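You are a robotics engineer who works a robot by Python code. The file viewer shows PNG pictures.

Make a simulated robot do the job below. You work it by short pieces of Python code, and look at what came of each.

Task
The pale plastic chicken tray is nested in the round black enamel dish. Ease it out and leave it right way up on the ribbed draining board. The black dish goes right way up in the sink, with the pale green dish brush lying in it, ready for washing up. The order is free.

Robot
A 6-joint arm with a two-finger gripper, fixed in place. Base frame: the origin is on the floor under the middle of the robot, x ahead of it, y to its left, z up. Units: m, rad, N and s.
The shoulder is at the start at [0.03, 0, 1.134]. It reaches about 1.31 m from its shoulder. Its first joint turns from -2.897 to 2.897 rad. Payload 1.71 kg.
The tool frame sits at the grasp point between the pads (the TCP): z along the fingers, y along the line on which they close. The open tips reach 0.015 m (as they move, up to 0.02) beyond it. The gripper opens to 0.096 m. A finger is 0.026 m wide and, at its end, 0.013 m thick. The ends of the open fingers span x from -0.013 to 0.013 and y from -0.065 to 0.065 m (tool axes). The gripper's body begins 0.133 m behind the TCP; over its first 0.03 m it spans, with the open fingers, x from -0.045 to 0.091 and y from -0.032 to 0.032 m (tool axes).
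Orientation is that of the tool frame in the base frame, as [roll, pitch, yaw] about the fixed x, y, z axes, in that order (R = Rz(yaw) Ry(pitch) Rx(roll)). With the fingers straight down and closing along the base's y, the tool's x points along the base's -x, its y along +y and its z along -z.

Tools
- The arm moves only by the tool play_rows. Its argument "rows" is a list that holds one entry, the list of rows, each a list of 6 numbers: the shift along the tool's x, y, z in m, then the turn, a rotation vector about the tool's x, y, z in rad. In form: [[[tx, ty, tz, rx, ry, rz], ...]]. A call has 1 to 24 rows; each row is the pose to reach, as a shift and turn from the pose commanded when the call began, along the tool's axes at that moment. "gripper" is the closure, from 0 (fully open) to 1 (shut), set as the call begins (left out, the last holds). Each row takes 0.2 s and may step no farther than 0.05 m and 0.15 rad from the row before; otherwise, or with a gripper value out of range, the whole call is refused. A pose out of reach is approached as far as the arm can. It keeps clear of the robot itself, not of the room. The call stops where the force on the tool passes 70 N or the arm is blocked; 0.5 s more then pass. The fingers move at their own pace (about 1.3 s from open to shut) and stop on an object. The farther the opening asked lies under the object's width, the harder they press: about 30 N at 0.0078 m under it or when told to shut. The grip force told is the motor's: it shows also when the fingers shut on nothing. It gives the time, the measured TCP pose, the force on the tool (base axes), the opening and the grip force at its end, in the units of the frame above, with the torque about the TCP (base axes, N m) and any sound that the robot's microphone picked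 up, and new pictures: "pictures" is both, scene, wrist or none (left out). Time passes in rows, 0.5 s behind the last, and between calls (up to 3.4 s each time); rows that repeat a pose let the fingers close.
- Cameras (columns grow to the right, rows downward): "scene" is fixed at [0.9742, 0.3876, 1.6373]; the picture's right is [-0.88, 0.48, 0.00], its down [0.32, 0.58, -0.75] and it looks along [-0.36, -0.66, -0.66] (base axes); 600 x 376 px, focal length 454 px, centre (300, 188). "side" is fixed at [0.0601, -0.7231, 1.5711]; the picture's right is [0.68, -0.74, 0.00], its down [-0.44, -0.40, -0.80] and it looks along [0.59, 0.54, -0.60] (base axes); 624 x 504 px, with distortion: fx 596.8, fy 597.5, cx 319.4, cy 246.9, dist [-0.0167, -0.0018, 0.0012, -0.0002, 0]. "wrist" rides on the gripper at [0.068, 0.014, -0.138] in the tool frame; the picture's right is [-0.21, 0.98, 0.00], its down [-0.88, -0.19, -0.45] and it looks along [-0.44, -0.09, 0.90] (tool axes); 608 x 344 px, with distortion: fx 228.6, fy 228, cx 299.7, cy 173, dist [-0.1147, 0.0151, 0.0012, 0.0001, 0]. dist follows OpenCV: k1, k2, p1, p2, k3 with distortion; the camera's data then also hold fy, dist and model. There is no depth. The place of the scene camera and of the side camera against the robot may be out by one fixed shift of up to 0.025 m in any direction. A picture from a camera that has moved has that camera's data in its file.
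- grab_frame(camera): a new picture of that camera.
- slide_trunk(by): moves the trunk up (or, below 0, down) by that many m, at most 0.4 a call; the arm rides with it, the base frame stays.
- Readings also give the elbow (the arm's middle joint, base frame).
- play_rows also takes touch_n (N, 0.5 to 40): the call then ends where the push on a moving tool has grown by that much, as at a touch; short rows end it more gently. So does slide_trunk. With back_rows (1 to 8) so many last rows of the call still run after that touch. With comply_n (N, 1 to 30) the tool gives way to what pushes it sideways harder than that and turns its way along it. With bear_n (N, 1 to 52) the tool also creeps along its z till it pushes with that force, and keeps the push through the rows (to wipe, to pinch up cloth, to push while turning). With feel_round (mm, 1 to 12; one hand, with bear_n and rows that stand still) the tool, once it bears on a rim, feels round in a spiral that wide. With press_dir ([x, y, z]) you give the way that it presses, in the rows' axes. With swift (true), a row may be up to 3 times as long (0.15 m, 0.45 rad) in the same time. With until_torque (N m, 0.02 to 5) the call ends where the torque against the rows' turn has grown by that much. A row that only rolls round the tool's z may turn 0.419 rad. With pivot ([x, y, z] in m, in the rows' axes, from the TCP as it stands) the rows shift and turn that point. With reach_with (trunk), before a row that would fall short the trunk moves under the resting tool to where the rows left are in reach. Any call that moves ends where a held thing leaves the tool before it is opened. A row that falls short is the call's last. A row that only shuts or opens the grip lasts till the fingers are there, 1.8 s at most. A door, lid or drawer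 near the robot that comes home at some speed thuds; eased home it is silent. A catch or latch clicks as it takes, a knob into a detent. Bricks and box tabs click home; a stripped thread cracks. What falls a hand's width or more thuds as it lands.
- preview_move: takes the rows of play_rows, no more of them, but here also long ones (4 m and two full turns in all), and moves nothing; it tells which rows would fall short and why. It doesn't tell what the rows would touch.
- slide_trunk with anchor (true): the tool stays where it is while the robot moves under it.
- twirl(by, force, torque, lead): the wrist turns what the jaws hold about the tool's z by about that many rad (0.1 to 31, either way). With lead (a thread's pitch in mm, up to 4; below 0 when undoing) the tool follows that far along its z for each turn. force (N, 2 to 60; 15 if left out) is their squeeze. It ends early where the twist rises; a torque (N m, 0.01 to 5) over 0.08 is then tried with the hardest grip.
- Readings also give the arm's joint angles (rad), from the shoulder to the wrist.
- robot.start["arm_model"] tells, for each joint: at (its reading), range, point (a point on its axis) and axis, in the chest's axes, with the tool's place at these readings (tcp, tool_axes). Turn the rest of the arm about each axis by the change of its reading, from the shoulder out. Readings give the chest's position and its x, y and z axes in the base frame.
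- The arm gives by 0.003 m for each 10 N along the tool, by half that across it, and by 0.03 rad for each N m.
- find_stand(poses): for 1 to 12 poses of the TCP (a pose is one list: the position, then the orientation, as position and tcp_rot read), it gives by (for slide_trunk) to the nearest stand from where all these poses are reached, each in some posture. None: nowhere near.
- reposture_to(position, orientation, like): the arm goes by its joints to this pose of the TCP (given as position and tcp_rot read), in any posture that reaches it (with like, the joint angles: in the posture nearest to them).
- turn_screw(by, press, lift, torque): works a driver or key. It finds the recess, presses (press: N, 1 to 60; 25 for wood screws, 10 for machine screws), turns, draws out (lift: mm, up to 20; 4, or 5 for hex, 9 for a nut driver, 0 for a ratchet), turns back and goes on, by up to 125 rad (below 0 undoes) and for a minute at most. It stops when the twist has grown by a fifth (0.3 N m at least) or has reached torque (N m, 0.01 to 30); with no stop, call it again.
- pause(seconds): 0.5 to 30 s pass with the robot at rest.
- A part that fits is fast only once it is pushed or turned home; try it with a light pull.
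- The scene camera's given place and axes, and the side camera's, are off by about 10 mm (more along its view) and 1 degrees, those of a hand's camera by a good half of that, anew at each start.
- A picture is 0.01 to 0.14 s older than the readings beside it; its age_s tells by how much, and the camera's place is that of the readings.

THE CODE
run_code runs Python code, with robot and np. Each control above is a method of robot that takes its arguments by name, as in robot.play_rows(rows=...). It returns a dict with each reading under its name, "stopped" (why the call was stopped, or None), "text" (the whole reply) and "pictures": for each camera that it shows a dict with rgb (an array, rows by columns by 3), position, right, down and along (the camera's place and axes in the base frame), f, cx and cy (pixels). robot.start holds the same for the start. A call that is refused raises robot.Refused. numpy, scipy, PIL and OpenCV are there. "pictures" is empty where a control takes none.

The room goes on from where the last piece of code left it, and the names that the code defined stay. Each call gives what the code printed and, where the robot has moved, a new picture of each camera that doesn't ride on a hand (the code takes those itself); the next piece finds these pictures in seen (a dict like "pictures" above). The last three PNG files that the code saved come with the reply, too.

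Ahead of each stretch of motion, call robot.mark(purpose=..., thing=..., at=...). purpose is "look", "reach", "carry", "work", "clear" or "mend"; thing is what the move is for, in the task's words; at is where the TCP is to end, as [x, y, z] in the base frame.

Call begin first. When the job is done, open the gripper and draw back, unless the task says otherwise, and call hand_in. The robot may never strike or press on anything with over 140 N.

Request:
begin()

```text
The code runs in /workdir/runs/start0.
time: 0.0
position: [0.2513, -0.4328, 1.1918]
tcp_rot: [-3.14, -0.003, 3.14]
wrist_force: [-0.5, -0.4, -0.3]
ft_torque: [0.02, -0.02, 0.0]
grip_width: 0.096
finger_force: 0.1
joint angles: [1.138, -0.094, 0.0, 1.977, 0.012, 1.564, -1.138]
elbow: [0.0085, 0.0416, 1.6312]
trunk travel left (down, up): [-0.301, 0.089]
chest position: [0.018, 0.0007, 1.1328]
chest axes: [[0.9999, -0.0003, -0.0155], [0.0003, 1.0, 0.0], [0.0155, 0.0, 0.9999]]
at 0 s; pictures: scene, side
```

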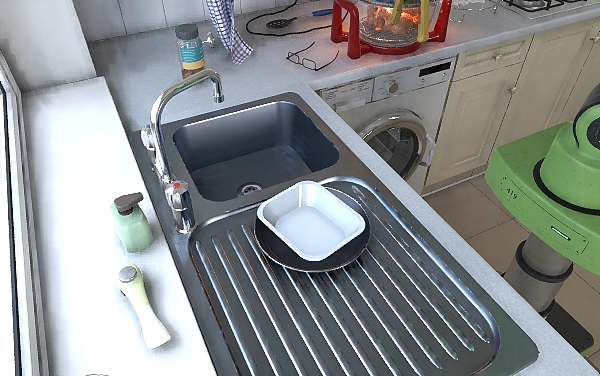

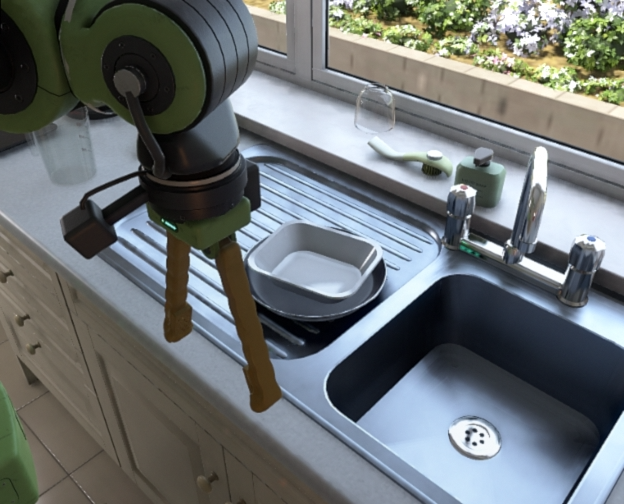

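```python
from PIL import Image
import cv2, json
print(robot.start.keys())
print(robot.start['text'])
print(robot.start['arm_model'])
P={}
for c in ['scene','side','wrist']:
    r=robot.grab_frame(camera=c)
    p=r['pictures'][c]; P[c]=p
    print(c,{k:v for k,v in p.items() if k!='rgb'})
    im=Image.fromarray(p['rgb']); im.resize((im.width*2,im.height*2),Image.LANCZOS).save(f'{c}0.png')
```

```text
dict_keys(['stopped', 'text', 'time', 'position', 'tcp_rot', 'wrist_force', 'ft_torque', 'grip_width', 'finger_force', 'joint angles', 'elbow', 'trunk travel left (down, up)', 'chest position', 'chest axes', 'pictures', 'arm_model'])
time: 0.0
position: [0.2513, -0.4328, 1.1918]
tcp_rot: [-3.14, -0.003, 3.14]
wrist_force: [-0.5, -0.4, -0.3]
ft_torque: [0.02, -0.02, 0.0]
grip_width: 0.096
finger_force: 0.1
joint angles: [1.138, -0.094, 0.0, 1.977, 0.012, 1.564, -1.138]
elbow: [0.0085, 0.0416, 1.6312]
trunk travel left (down, up): [-0.301, 0.089]
chest position: [0.018, 0.0007, 1.1328]
chest axes: [[0.9999, -0.0003, -0.0155], [0.0003, 1.0, 0.0], [0.0155, 0.0, 0.9999]]
{'at': [1.13778, -0.09425, 0.0, 1.97798, 0.01239, 1.56312, -1.13726], 'range': [[-2.86234, 2.86234], [-0.90757, 1.46608], [0.0, 0.0], [0.48869, 2.9147], [-2.86234, 2.86234], [-2.00713, 2.00713], [-3.00197, 3.00197]], 'point': [[0.0152, 0.0, -0.1774], [0.0124, 0.0, 0.0006], [0.0042, 0.0128, 0.1496], [-0.015, 0.0427, 0.4972], [0.1654, -0.3414, 0.3175], [0.2073, -0.4322, 0.3182], [0.2093, -0.4323, 0.2532]], 'axis': [[0.0155, 0.0, -0.9999], [0.0, 0.0, 0.0], [0.0, 0.0, 0.0], [0.0, 0.0, 0.0], [0.4196, -0.9077, 0.0065], [0.9073, 0.4197, 0.0265], [0.03, -0.0017, -0.9996]], 'slides': [False, False, False, False, False, False, False], 'tcp': [0.2149, -0.4326, 0.0663], 'tool_axes': [[-0.9996, 0.0004, -0.03], [0.0005, 1.0,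 -0.0017], [0.03, -0.0017, -0.9996]]}
scene {'position': array([0.9742, 0.3876, 1.6373]), 'right': array([-0.877 ,  0.4805,  0.    ]), 'down': array([ 0.3189,  0.5821, -0.7479]), 'along': array([-0.3594, -0.6559, -0.6638]), 'f': 453.8, 'cx': 300.0, 'cy': 188.0, 'age_s': 0.087}
side {'position': array([ 0.0601, -0.7231,  1.5711]), 'right': array([ 0.6757, -0.7372,  0.    ]), 'down': array([-0.4401, -0.4034, -0.8022]), 'along': array([ 0.5913,  0.542 , -0.5971]), 'f': 596.8, 'cx': 319.4, 'cy': 246.9, 'fy': 597.5, 'dist': array([-0.0167, -0.0018,  0.0012, -0.0002,  0.    ]), 'model': 'radial', 'age_s': 0.107}
wrist {'position': array([ 0.1845, -0.4183,  1.329 ]), 'right': array([ 0.2066,  0.9784, -0.0016]), 'down': array([ 0.8765, -0.1844,  0.4447]), 'along': array([ 0.4347, -0.0933, -0.8957]), 'f': 228.6, 'cx': 299.7, 'cy': 173.0, 'fy': 228.0, 'dist': array([-1.147e-01,  1.510e-02,  1.200e-03,  1.000e-04,  0.000e+00]), 'model': 'radial', 'age_s': 0.078}
at 0 s; pictures: scene0.png, side0.png, wrist0.png
```

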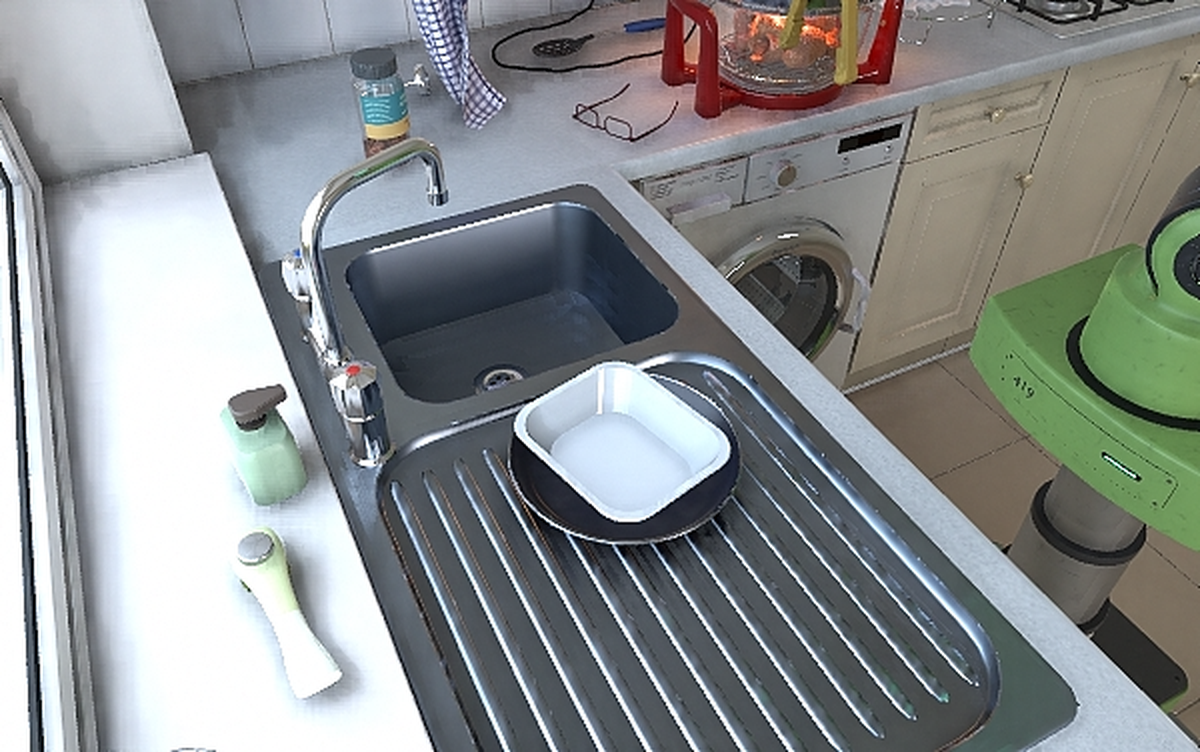

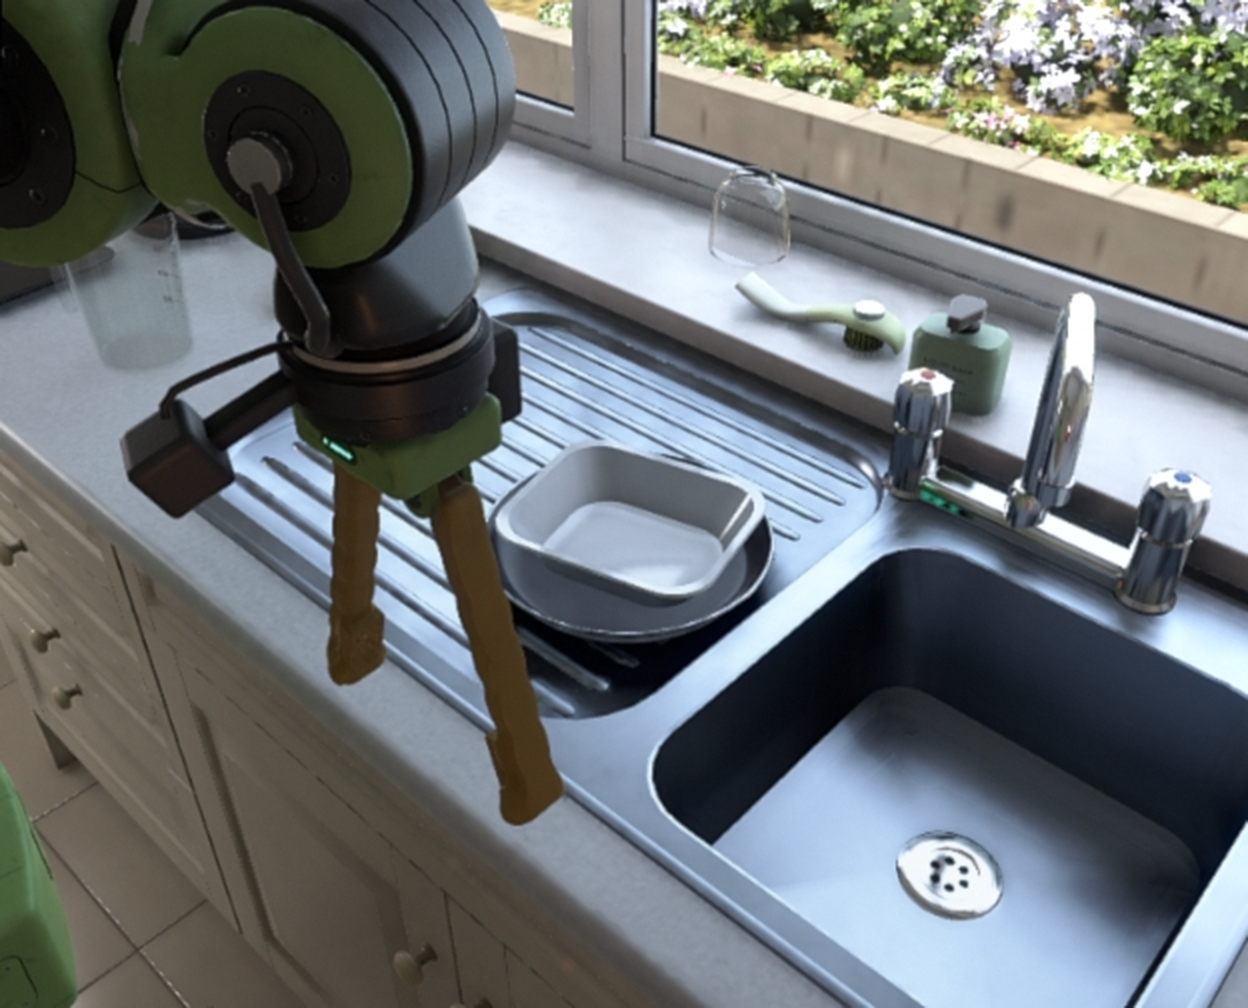

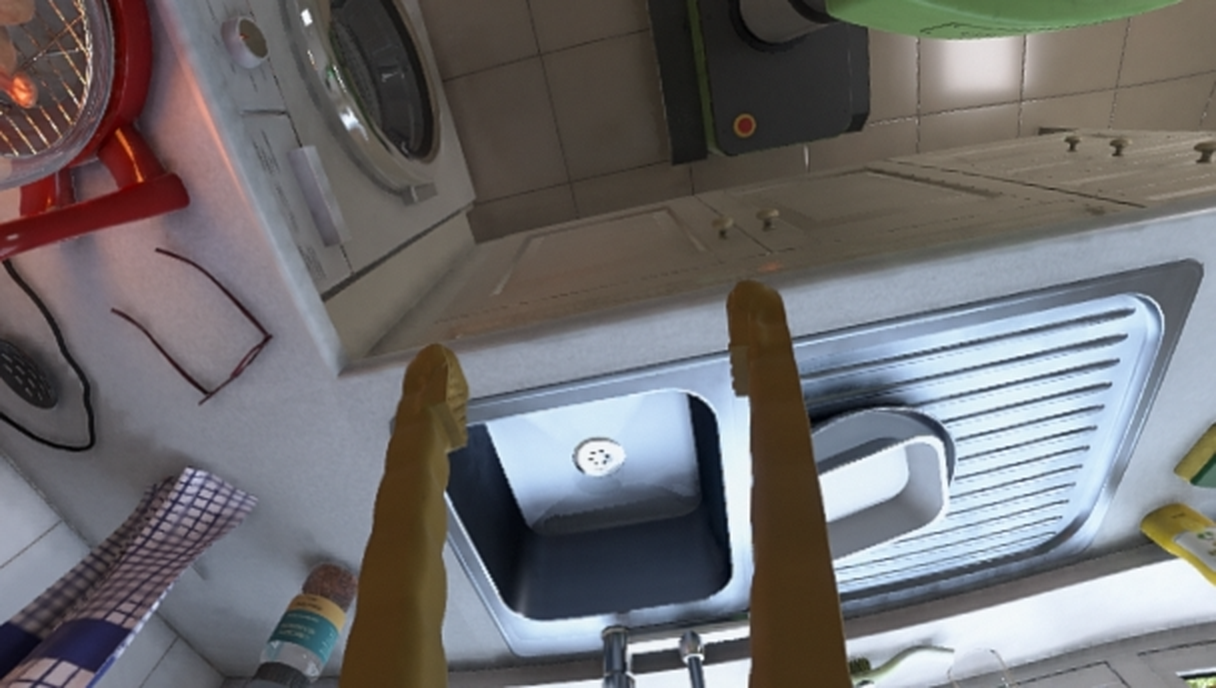

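```python
from scipy.spatial.transform import Rotation as Rot
from scipy.optimize import least_squares
from PIL import ImageDraw
np.set_printoptions(precision=4,suppress=True)
def K(p): return np.array([[p['f'],0,p['cx']],[0,p.get('fy',p['f']),p['cy']],[0,0,1]])
def D(p): return np.array(p.get('dist',np.zeros(5)),float)
def Rc(p): return np.array([p['right'],p['down'],p['along']],float)
def ray(p,uv):
    n=cv2.undistortPointsIter(np.array([[uv]],float),K(p),D(p),None,None,(3,50,1e-9))[0,0]
    d=Rc(p).T@np.array([n[0],n[1],1]); return np.array(p['position'],float),d/np.linalg.norm(d)
def proj(p,X):
    X=np.atleast_2d(np.array(X,float)); c=(X-np.array(p['position']))@Rc(p).T
    return cv2.projectPoints(c,np.zeros(3),np.zeros(3),K(p),D(p))[0][:,0]
def atz(p,uv,z):
    o,d=ray(p,uv); return o+d*(z-o[2])/d[2]
def tri(*obs):
    A=np.zeros((3,3));b=np.zeros(3);rs=[]
    for p,uv in obs:
        o,d=ray(p,uv);M=np.eye(3)-np.outer(d,d);A+=M;b+=M@o;rs.append((o,M))
    X=np.linalg.solve(A,b)
    return X,[round(float(np.linalg.norm(M@(X-o))),4) for o,M in rs]
def crop(p,box,s,name,pts=None,lines=None,step=10,gamma=1):
    a=p['rgb']
    if gamma!=1: a=(255*(a/255.)**gamma).astype(np.uint8)
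    x0,y0,x1,y1=box
    im=Image.fromarray(a).crop(box).resize(((x1-x0)*s,(y1-y0)*s),Image.BICUBIC)
    d=ImageDraw.Draw(im)
    f=lambda u,v:((u-x0+.5)*s,(v-y0+.5)*s)
    for u in range((x0//step+1)*step,x1,step):
        d.line([f(u,y0-.5),(f(u,y0)[0],8)],fill='yellow'); d.text((f(u,y0)[0]-8,9),str(u),fill='red')
    for v in range((y0//step+1)*step,y1,step):
        d.line([f(x0-.5,v),(8,f(x0,v)[1])],fill='yellow'); d.text((10,f(x0,v)[1]-5),str(v),fill='red')
    if pts is not None:
        for u,v in pts:
            x,y=f(u,v); d.ellipse([x-2,y-2,x+2,y+2],outline='red')
    if lines is not None:
        for L,c in lines: d.line([f(u,v) for u,v in L],fill=c)
    im.save(name)
crop(P['scene'],(240,165,385,285),8,'a.png')
crop(P['side'],(235,205,400,335),7,'b.png')
crop(P['wrist'],(395,190,500,300),8,'c.png')
```

```text
at 0 s; pictures: a.png, b.png, c.png
```

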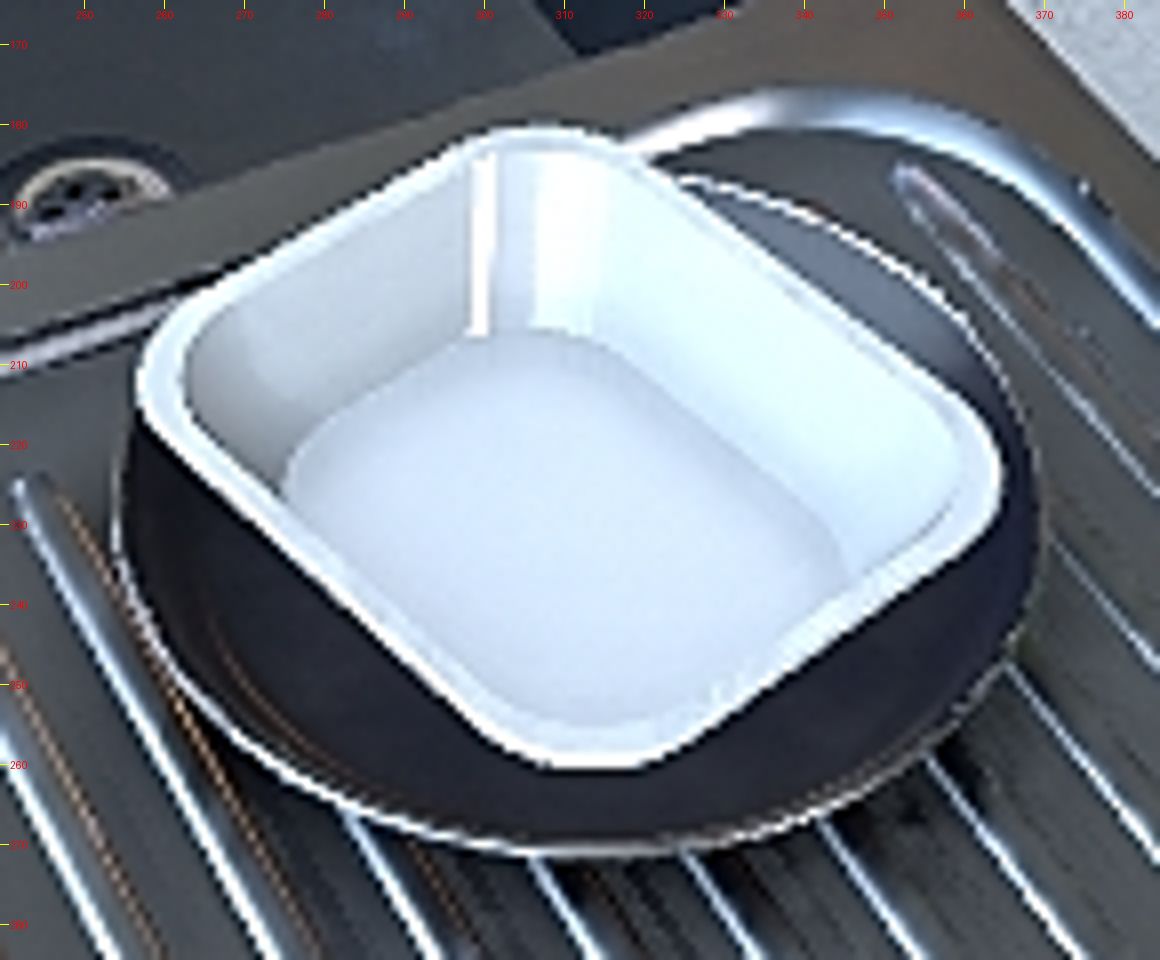

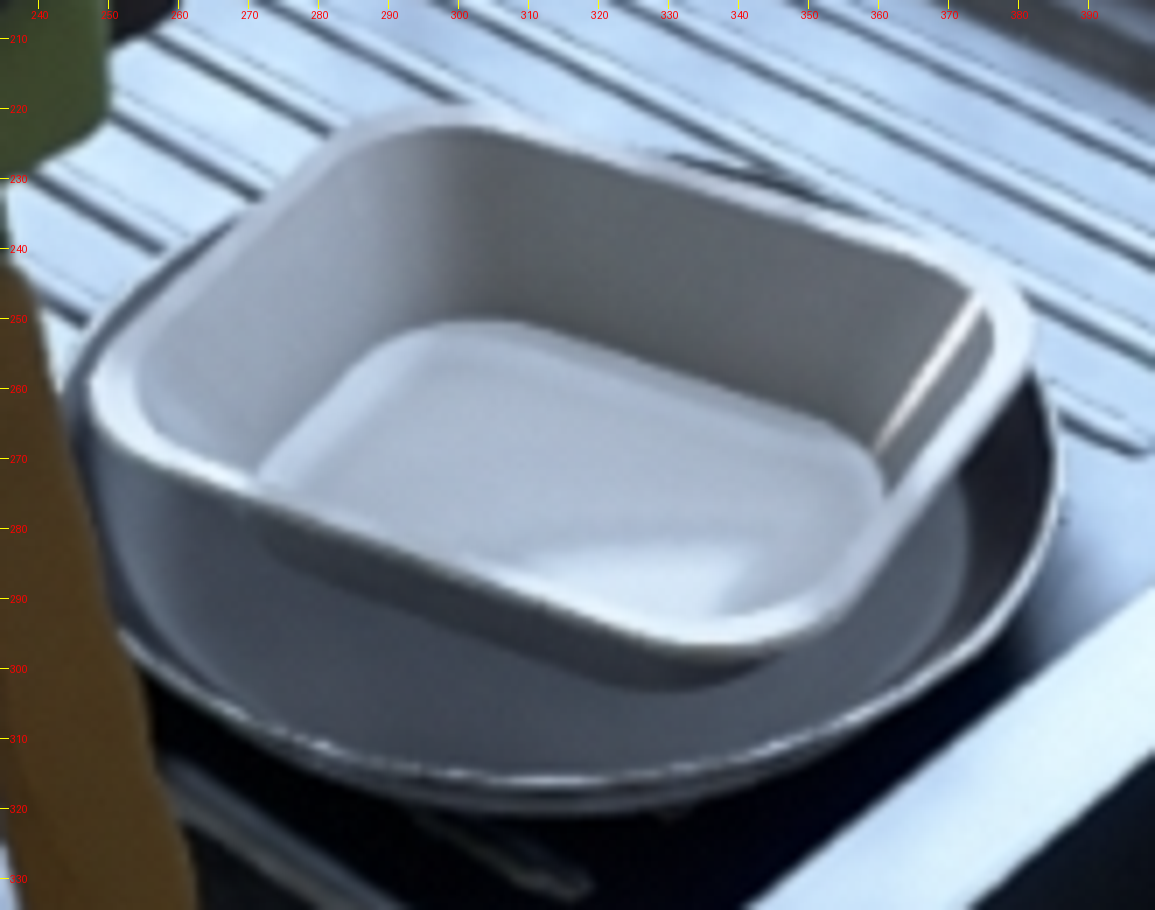

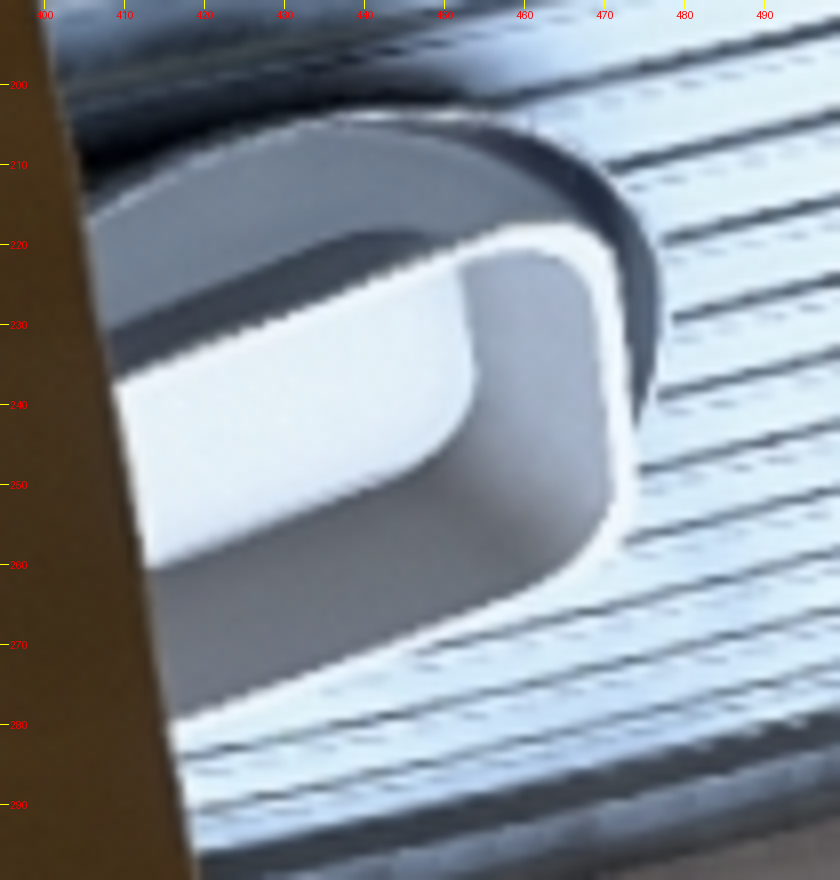

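```python
crop(P['scene'],(80,165,270,376),5,'a.png')
crop(P['side'],(345,70,624,320),4,'b.png')
crop(P['wrist'],(200,120,608,344),3,'c.png',step=20)
```

```text
at 0 s; pictures: a.png, b.png, c.png
```

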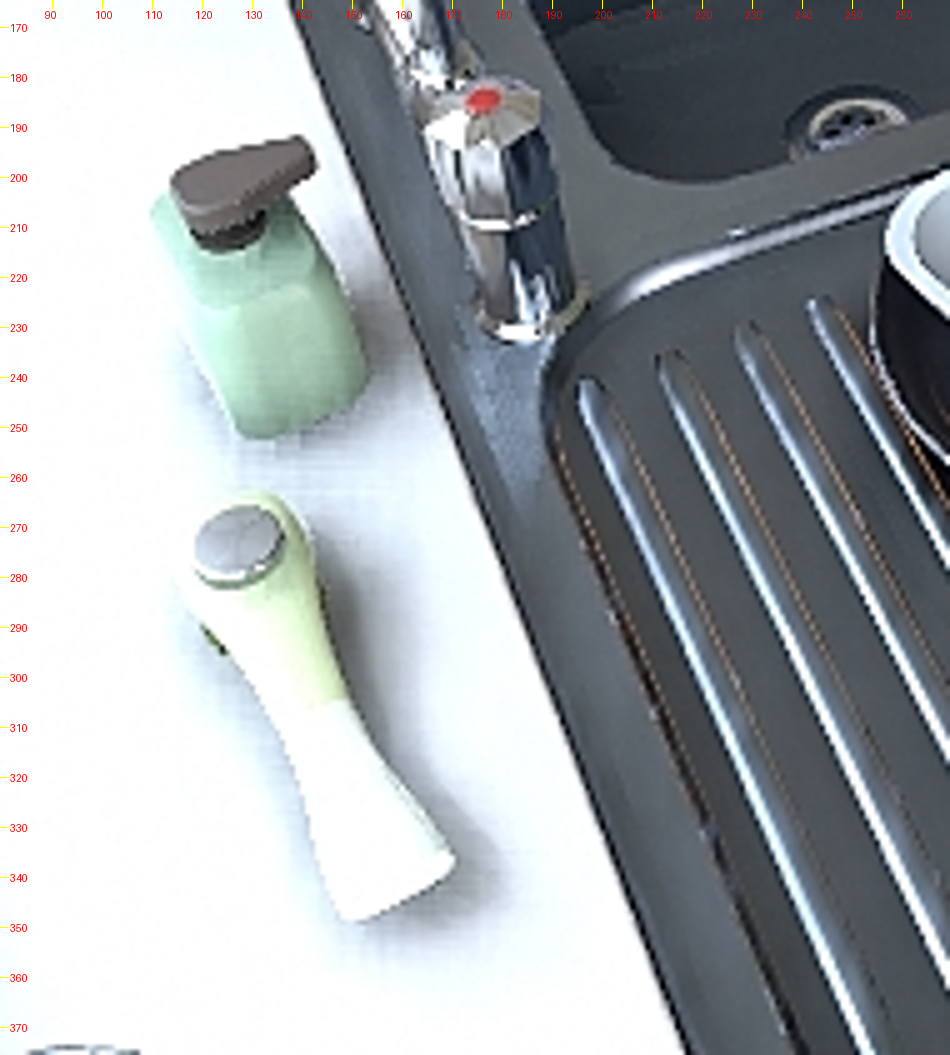

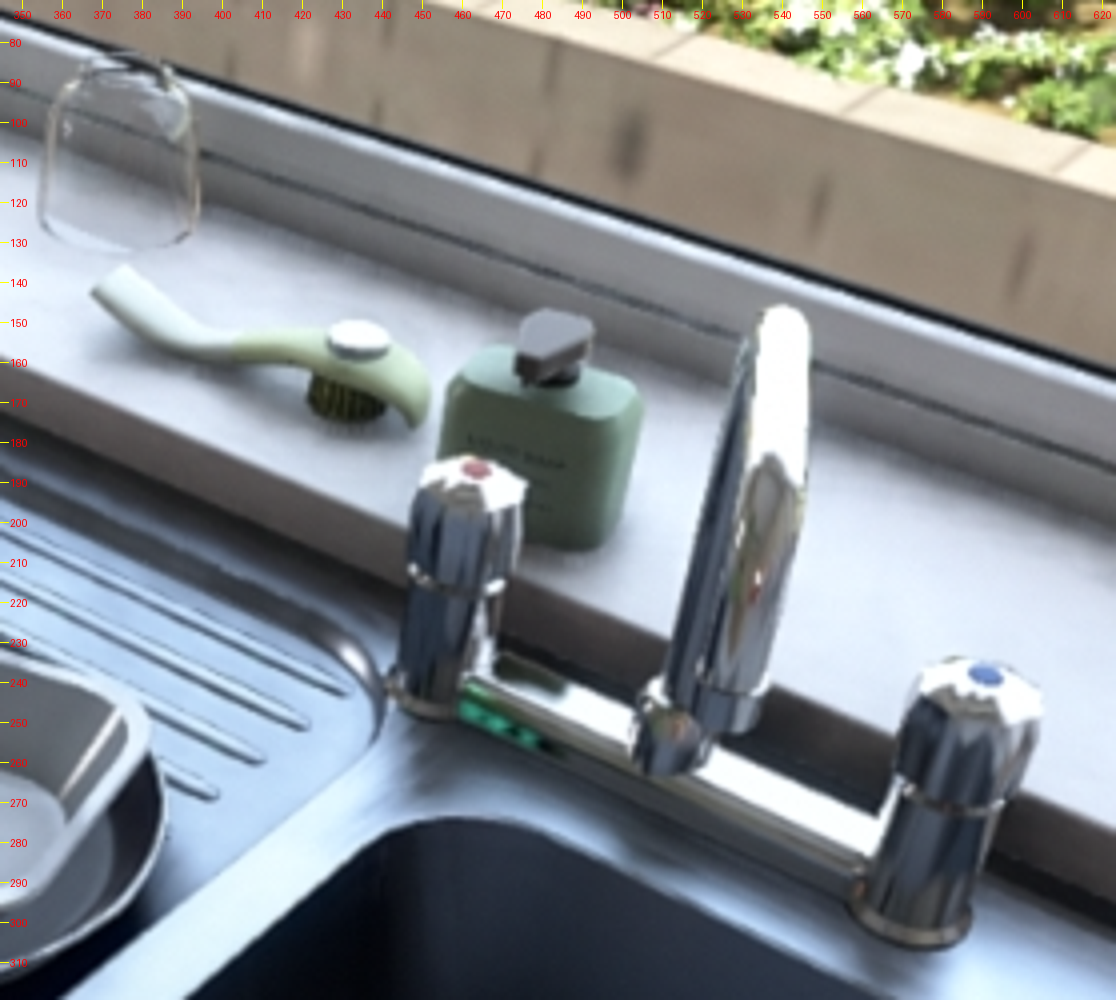

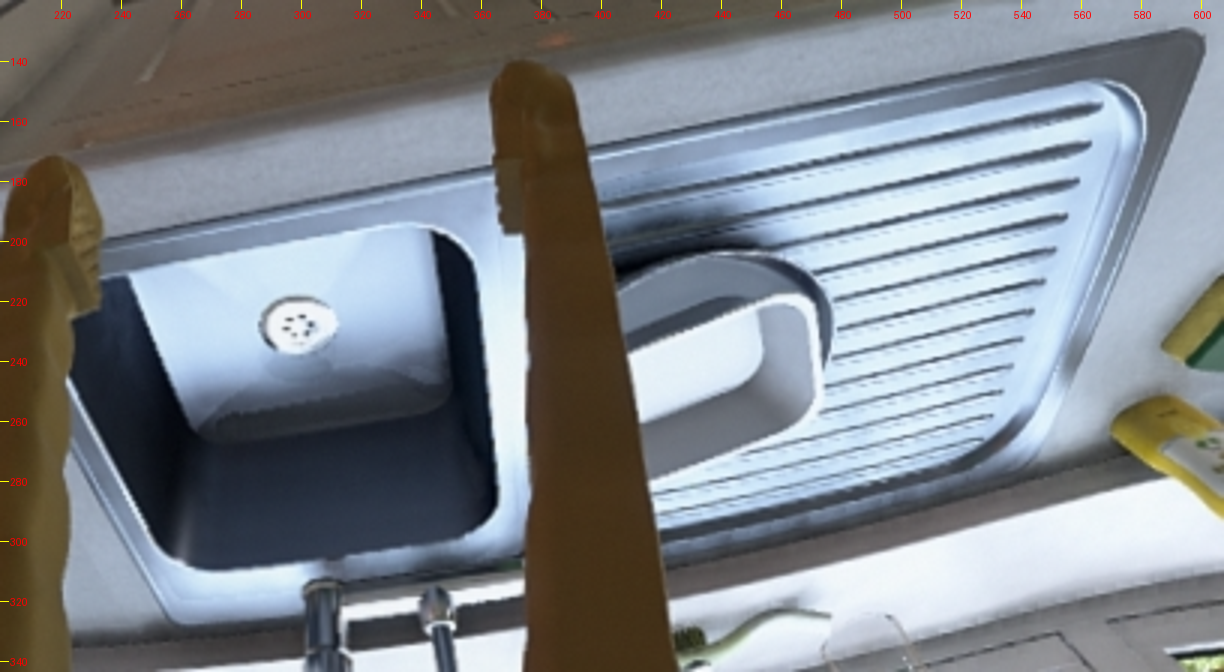

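```python
S,Sd,W=P['scene'],P['side'],P['wrist']
print('drain',tri((S,(250.5,190.5)),(Sd,(475,437)),(W,(298.8,227.8))))
print('red',tri((S,(176,184.5)),(Sd,(463.3,186.5))))
print('button',tri((S,(127.2,272.3)),(Sd,(434,153.3))))
print('rib1',tri((S,(197,240.5)),(Sd,(431.5,242))))
print('rib4',tri((S,(243,224.3)),(Sd,(399.5,267.5))))
print('tail',tri((S,(160,343)),(Sd,(371.5,139))))
tcp=np.array(robot.start['position']);R=Rot.from_euler('xyz',robot.start['tcp_rot']).as_matrix()
tips=[tcp+R@np.array([x,y,0.015]) for x in(-.013,.013) for y in (-.065,-.048,.048,.065)]
crop(Sd,(140,270,320,430),6,'a.png',pts=proj(Sd,tips))
crop(S,(370,260,570,376),6,'b.png')
crop(Sd,(80,130,330,290),5,'c.png')
print(proj(W,tips))
```

```text
drain (array([ 0.6384, -0.518 ,  0.7797]), [0.0006, 0.0035, 0.003])
red (array([ 0.8652, -0.3158,  1.052 ]), [0.0006, 0.0006])
button (array([ 0.9983, -0.1758,  1.0147]), [0.0032, 0.0032])
rib1 (array([ 0.8556, -0.2762,  0.9218]), [0.0014, 0.0014])
rib4 (array([ 0.7532, -0.2762,  0.9209]), [0.0008, 0.0008])
tail (array([ 0.9857, -0.0287,  1.0007]), [0.0033, 0.0033])
[[222.4428 194.2483]
 [242.6126 190.5594]
 [366.3462 167.7409]
 [388.8616 163.5537]
 [210.3455 165.0862]
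 [231.5857 160.6749]
 [363.3077 134.664 ]
 [387.3484 130.1671]]
at 0 s; pictures: a.png, b.png, c.png
```

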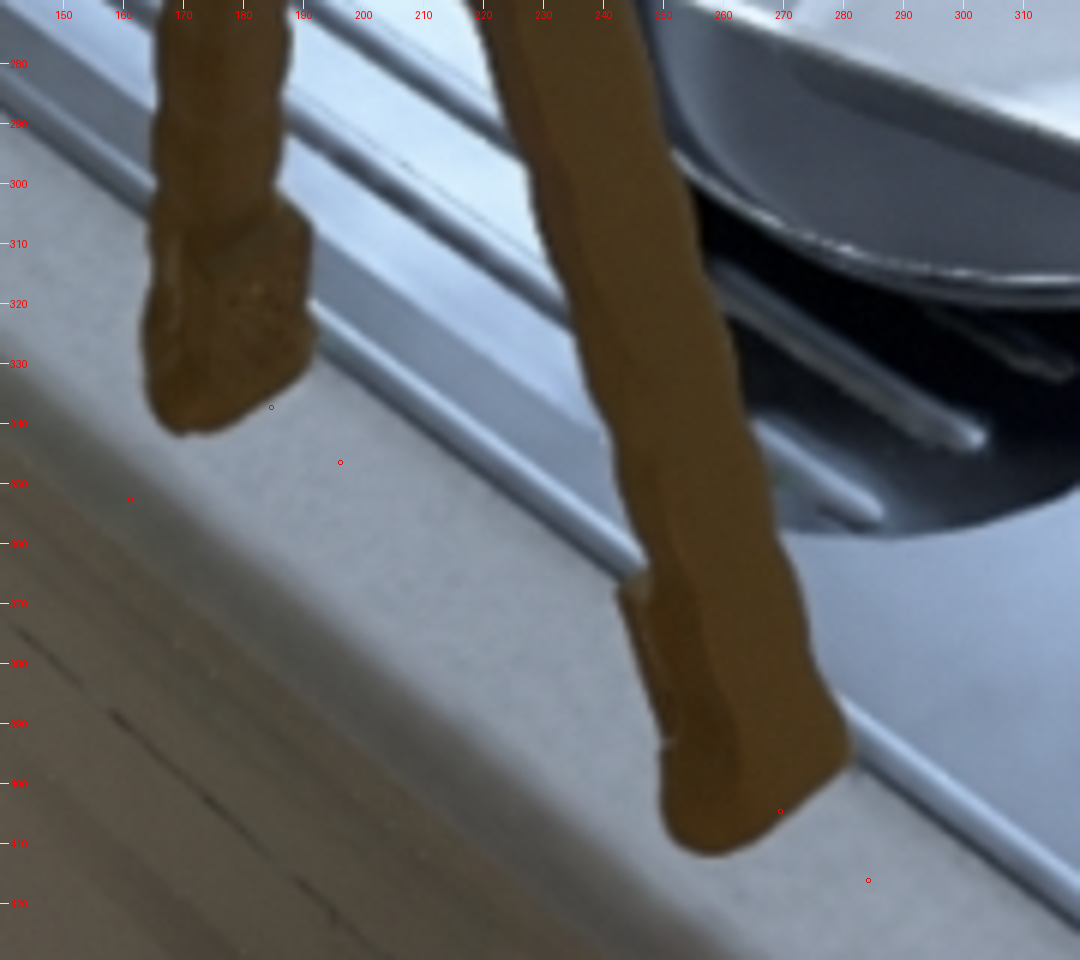

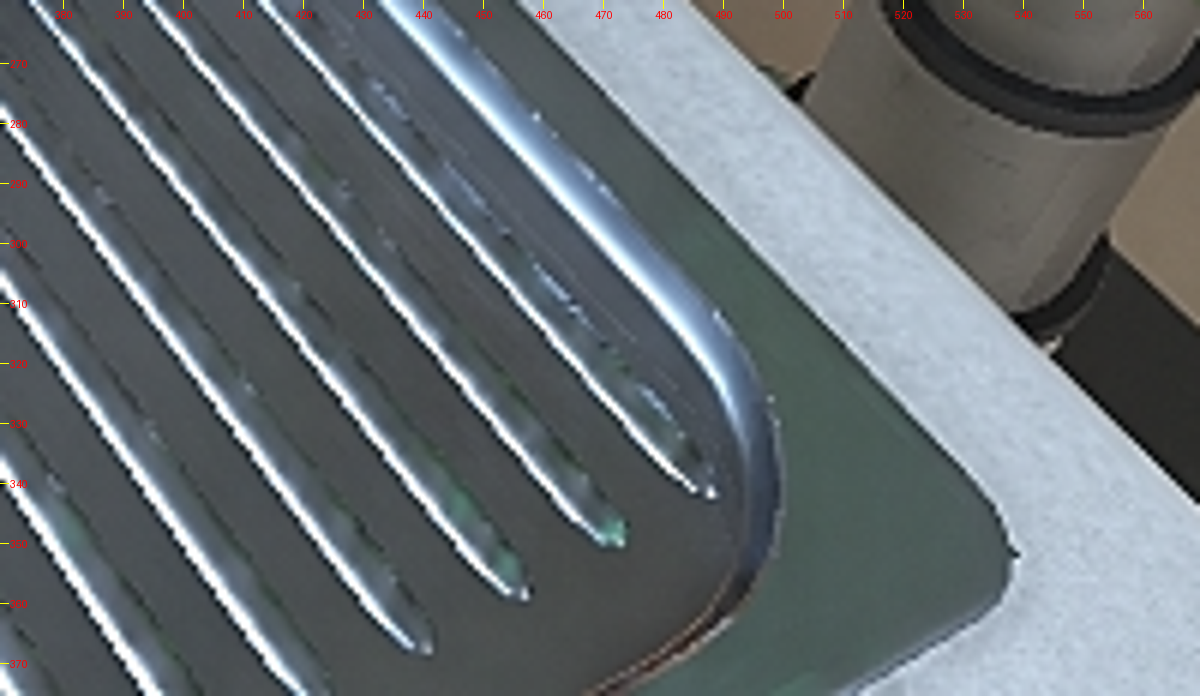

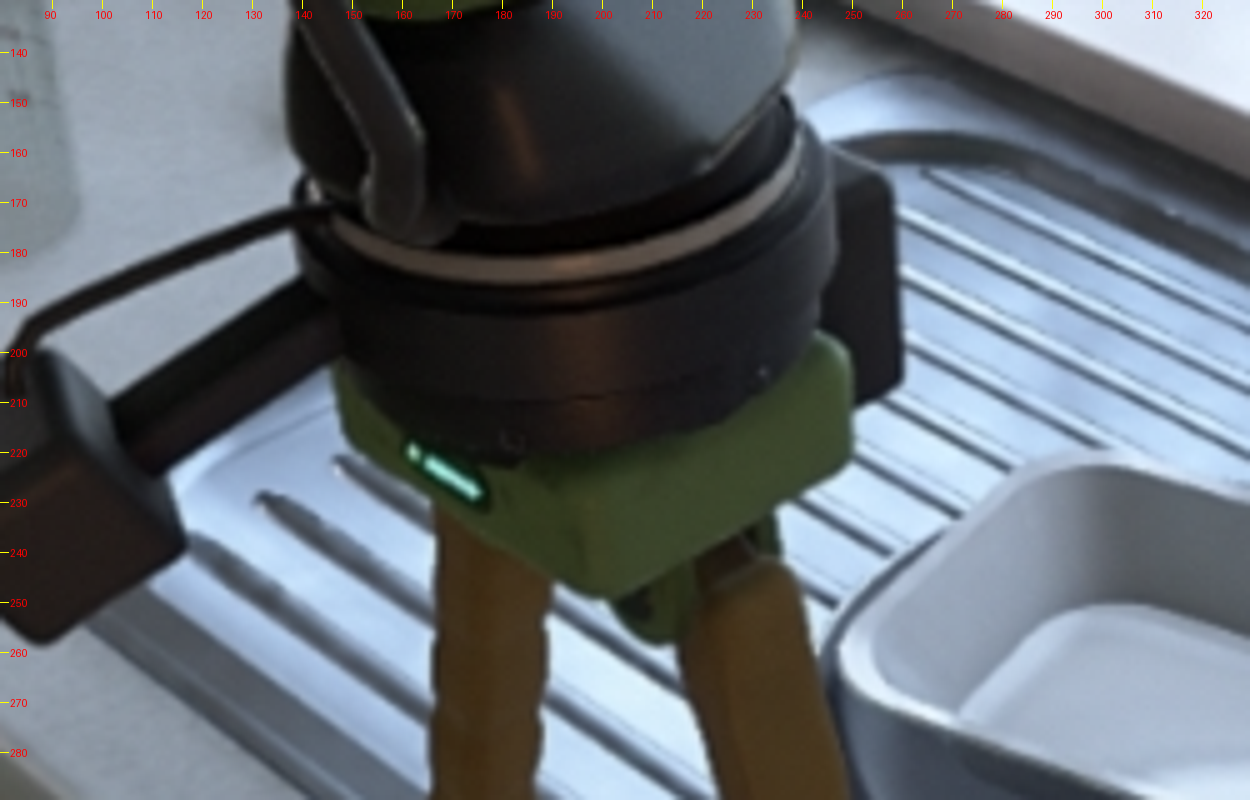

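```python
import copy
def pose_of(r): return np.array(r['position'],float),Rot.from_euler('xyz',r['tcp_rot']).as_matrix()
W['tcp'],W['R']=pose_of(robot.start)
views={'S':S,'D':Sd,'W0':W}
obs=[]
def add(v,**kw):
    for k,uv in kw.items(): obs.append((v,k,np.array(uv,float)))
add('S',drain=(250.5,190.5),red=(176,184.5),button=(127.2,272.3),f0=(488.3,342),f1=(473,350.3),f2=(457.3,359),f3=(441,368),n0=(352,185.8),n11=(197,240.5),n10=(212.5,235),n9=(228,229.5),n8=(243,224.3),tail=(160,343))
add('D',drain=(475,437),red=(463.3,186.5),button=(434,153.3),f1=(130.7,228.3),f2=(146.3,221),f11=(263.5,163.5),n0=(286.5,355.5),n1=(303.5,343),n2=(319,331.5),n8=(399.5,267.5),n9=(410.5,259),n10=(421.5,250.5),n11=(431.5,242),tail=(371.5,139))
add('W0',drain=(298.8,227.8),**{f'f{i}':uv for i,uv in enumerate([(566.5,155),(563,167.5),(558.7,180),(555,191.5),(551,202.5),(547.5,213),(543.7,223),(540.3,232.5),(536.7,241.3),(533.3,250),(530,257.7),(527,265.5)])})
fixed=[('D',tcp+R@np.array([0,.054,.014]),np.array([177,333.]),2.5),('D',tcp+R@np.array([0,-.054,.014]),np.array([265,401.]),2.5),
       ('W0',tcp+R@np.array([.012,.055,.010]),np.array([374,140.]),3),('W0',tcp+R@np.array([.012,-.055,.010]),np.array([217,171.5]),3)]
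def corr(v,x):
    p=views[v];q=dict(p)
    if v=='S': dt,dr=x[0:3],x[3:6]
    elif v=='D': dt,dr=x[6:9],x[9:12]
    else: dt,dr=p['R']@x[12:15],p['R']@x[15:18]
    M=Rot.from_rotvec(dr).as_matrix()
    q['position']=np.array(p['position'])+dt
    for k in('right','down','along'): q[k]=M@np.array(p[k])
    return q
def bundle(verbose=True):
    names=sorted({k for v,k,_ in obs if not(k[0] in'fn' and k[1:].isdigit())})
    names=[n for n in names if sum(k==n for _,k,_ in obs)>1]
    X0=[tri(*[(views[v],uv) for v,k,uv in obs if k==n])[0] for n in names]
    x0=np.r_[np.zeros(18),[0.48,0.034,-0.276,0.18,0.92,0],np.ravel(X0)]
    def pt(x,k):
        if k in names: i=names.index(k); return x[24+3*i:27+3*i]
        if not(k[0] in'fn' and k[1:].isdigit()): return None
        a,s,yn,yf,z,th=x[18:24]; X=np.array([a+s*int(k[1:]),yn if k[0]=='n' else yf,z])
        c=np.array([.65,0,0]); return Rot.from_rotvec([0,0,th]).apply(X-c)+c
    def res(x):
        C={v:corr(v,x) for v in views}; r=[]
        for v,k,uv in obs:
            X=pt(x,k)
            r+=list((proj(C[v],X)[0]-uv)/0.8) if X is not None else [0,0]
        for v,X,uv,s in fixed: r+=list((proj(C[v],X)[0]-uv)/s)
        r+=list(x[0:3]/.015)+list(x[3:6]/.012)+list(x[6:9]/.015)+list(x[9:12]/.012)+list(x[12:15]/.004)+list(x[15:18]/.008)
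        return np.array(r)
    s=least_squares(res,x0,loss='soft_l1',f_scale=2)
    x=s.x
    if verbose:
        print('cams',x[:18].reshape(3,6)); print('ribs',x[18:24])
        for n in names: print(n,pt(x,n))
        r=s.fun[:2*len(obs)].reshape(-1,2)*.8
        print('rms',np.sqrt((r**2).mean()),[(v,k,e.round(1).tolist()) for (v,k,_),e in zip(obs,r) if np.abs(e).max()>1.3])
        print('fixed',s.fun[2*len(obs):-18])
    return x,{v:corr(v,x) for v in views}
xc,C=bundle()
```

```text
cams [[-0.0024 -0.0008  0.0015  0.0235  0.0028  0.028 ]
 [-0.0078 -0.0003 -0.0179  0.0005 -0.0055 -0.0088]
 [ 0.0012  0.0015  0.0027 -0.006   0.0002  0.0048]]
ribs [ 0.4803  0.0354 -0.2755  0.1816  0.8963  0.0007]
button [ 1.0124 -0.1736  0.9917]
drain [ 0.6536 -0.5192  0.749 ]
red [ 0.8794 -0.3152  1.0289]
tail [ 0.9963 -0.0255  0.9793]
rms 0.2299074045531132 []
fixed [ 0.7836  0.5616 -0.6374 -0.3692 -0.1343 -0.2     0.2832 -0.2158]
at 0 s; pictures: none, as the robot has not moved
```

```python
def cp(pts,box,s): return [((x/s)+box[0]-.5,(y/s)+box[1]-.5) for x,y in pts]
bS=(240,165);bD=(235,205);bW=(395,190)
dish={'S':cp([(700,181),(800,212),(900,264),(960,317),(1010,400),(1043,520),(1020,630),(960,712),(860,788),(750,833),(620,853),(500,846),(380,816),(250,750),(170,670),(125,580),(116,500)],bS,8),
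'D':cp([(125,640),(200,695),(320,745),(440,773),(560,780),(700,765),(850,718),(980,640),(1040,550),(1058,470),(1043,390)],bD,7),
'W0':cp([(100,210),(200,157),(300,124),(380,114),(470,116),(540,135),(610,182),(650,240),(662,310),(650,385)],bW,8)}
trayo={'S':cp([(540,125),(600,134),(700,195),(850,310),(970,400),(1003,470),(980,532),(850,622),(720,722),(650,765),(590,771),(520,758),(400,650),(280,540),(160,435),(136,380),(155,320),(200,285),(330,215),(460,143)],bS,8),
'D':cp([(90,390),(105,440),(160,478),(300,525),(500,595),(640,645),(720,657),(800,640),(860,590),(950,475),(1020,385),(1034,330),(1005,275),(930,232),(780,190),(620,145),(470,103),(400,105),(330,135),(230,230),(120,335)],bD,7),
'W0':cp([(120,380),(300,305),(470,236),(540,221),(595,232),(618,280),(632,420),(637,500),(615,555),(560,590),(380,665),(190,738)],bW,8)}
trayi={'S':cp([(540,150),(480,157),(350,228),(230,300),(190,350),(187,400),(215,440),(270,485),(950,430),(958,470),(940,510),(860,570)],bS,8),
'D':cp([(135,380),(150,425),(200,455),(450,125),(520,135),(700,188),(900,250),(970,285),(995,335),(980,385),(900,480),(390,140),(260,240)],bD,7),
'W0':cp([(530,249),(575,262),(595,310),(612,470),(605,525),(560,568),(400,637),(190,715)],bW,8)}
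trayb={'S':cp([(285,480),(310,430),(400,372),(470,338),(540,327),(610,345),(700,412),(800,495),(840,550)],bS,8),
'D':cp([(260,468),(330,395),(400,338),(480,318),(550,330),(700,380),(820,420),(870,455),(884,490)],bD,7),
'W0':cp([(150,570),(280,520),(400,470),(455,430),(476,380),(465,280)],bW,8)}
dishb={'D':cp([(960,485),(970,540),(950,610),(890,675),(125,560),(150,620),(210,680)],bD,7),'W0':cp([(420,130),(480,155),(540,190)],bW,8)}
def sdrr(X,cx,cy,th,a,b,r):
    d=(X[:,:2]-[cx,cy])@np.array([[np.cos(th),-np.sin(th)],[np.sin(th),np.cos(th)]])
    q=np.abs(d)-[a-r,b-r]; return np.linalg.norm(np.maximum(q,0),axis=1)+np.minimum(q.max(1),0)-r
def back(o,z): return np.array([atz(C[v],uv,z) for v in o for uv in o[v]])
def fitc(o,x0):
    s=least_squares(lambda x:np.linalg.norm(back(o,x[2])[:,:2]-x[:2],axis=1)-x[3],x0); return s.x,np.sqrt((s.fun**2).mean())
def fitr(o,x0):
    s=least_squares(lambda x:sdrr(back(o,x[2]),x[0],x[1],*x[3:]),x0); return s.x,np.sqrt((s.fun**2).mean())
print('dish',fitc(dish,[.65,-.2,.93,.11]))
print('dishb',fitc(dishb,[.65,-.2,.91,.09]))
for n,o in [('o',trayo),('i',trayi),('b',trayb)]: print(n,fitr(o,[.65,-.2,.94,.2,.07,.09,.03]))
crop(S,(150,60,360,220),5,'a.png',gamma=.7)
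crop(Sd,(310,250,624,504),4,'b.png',gamma=.6)
crop(W,(210,180,380,344),6,'c.png',gamma=.7)
```

```text
dish (array([ 0.6399, -0.1844,  0.925 ,  0.1233]), np.float64(0.0008648075899955397))
dishb (array([ 0.6347, -0.186 ,  0.9086,  0.1034]), np.float64(0.0011113335038421119))
o (array([ 0.6436, -0.1866,  0.9484,  0.2449,  0.0853,  0.0994,  0.0375]), np.float64(0.0017348375466469219))
i (array([ 0.6426, -0.1871,  0.9493,  0.2513,  0.0758,  0.0906,  0.0364]), np.float64(0.0013254349390363724))
b (array([ 0.6421, -0.1862,  0.9109,  0.2772,  0.0488,  0.0682, -0.0045]), np.float64(0.0031908762488957383))
at 0 s; pictures: a.png, b.png, c.png
```

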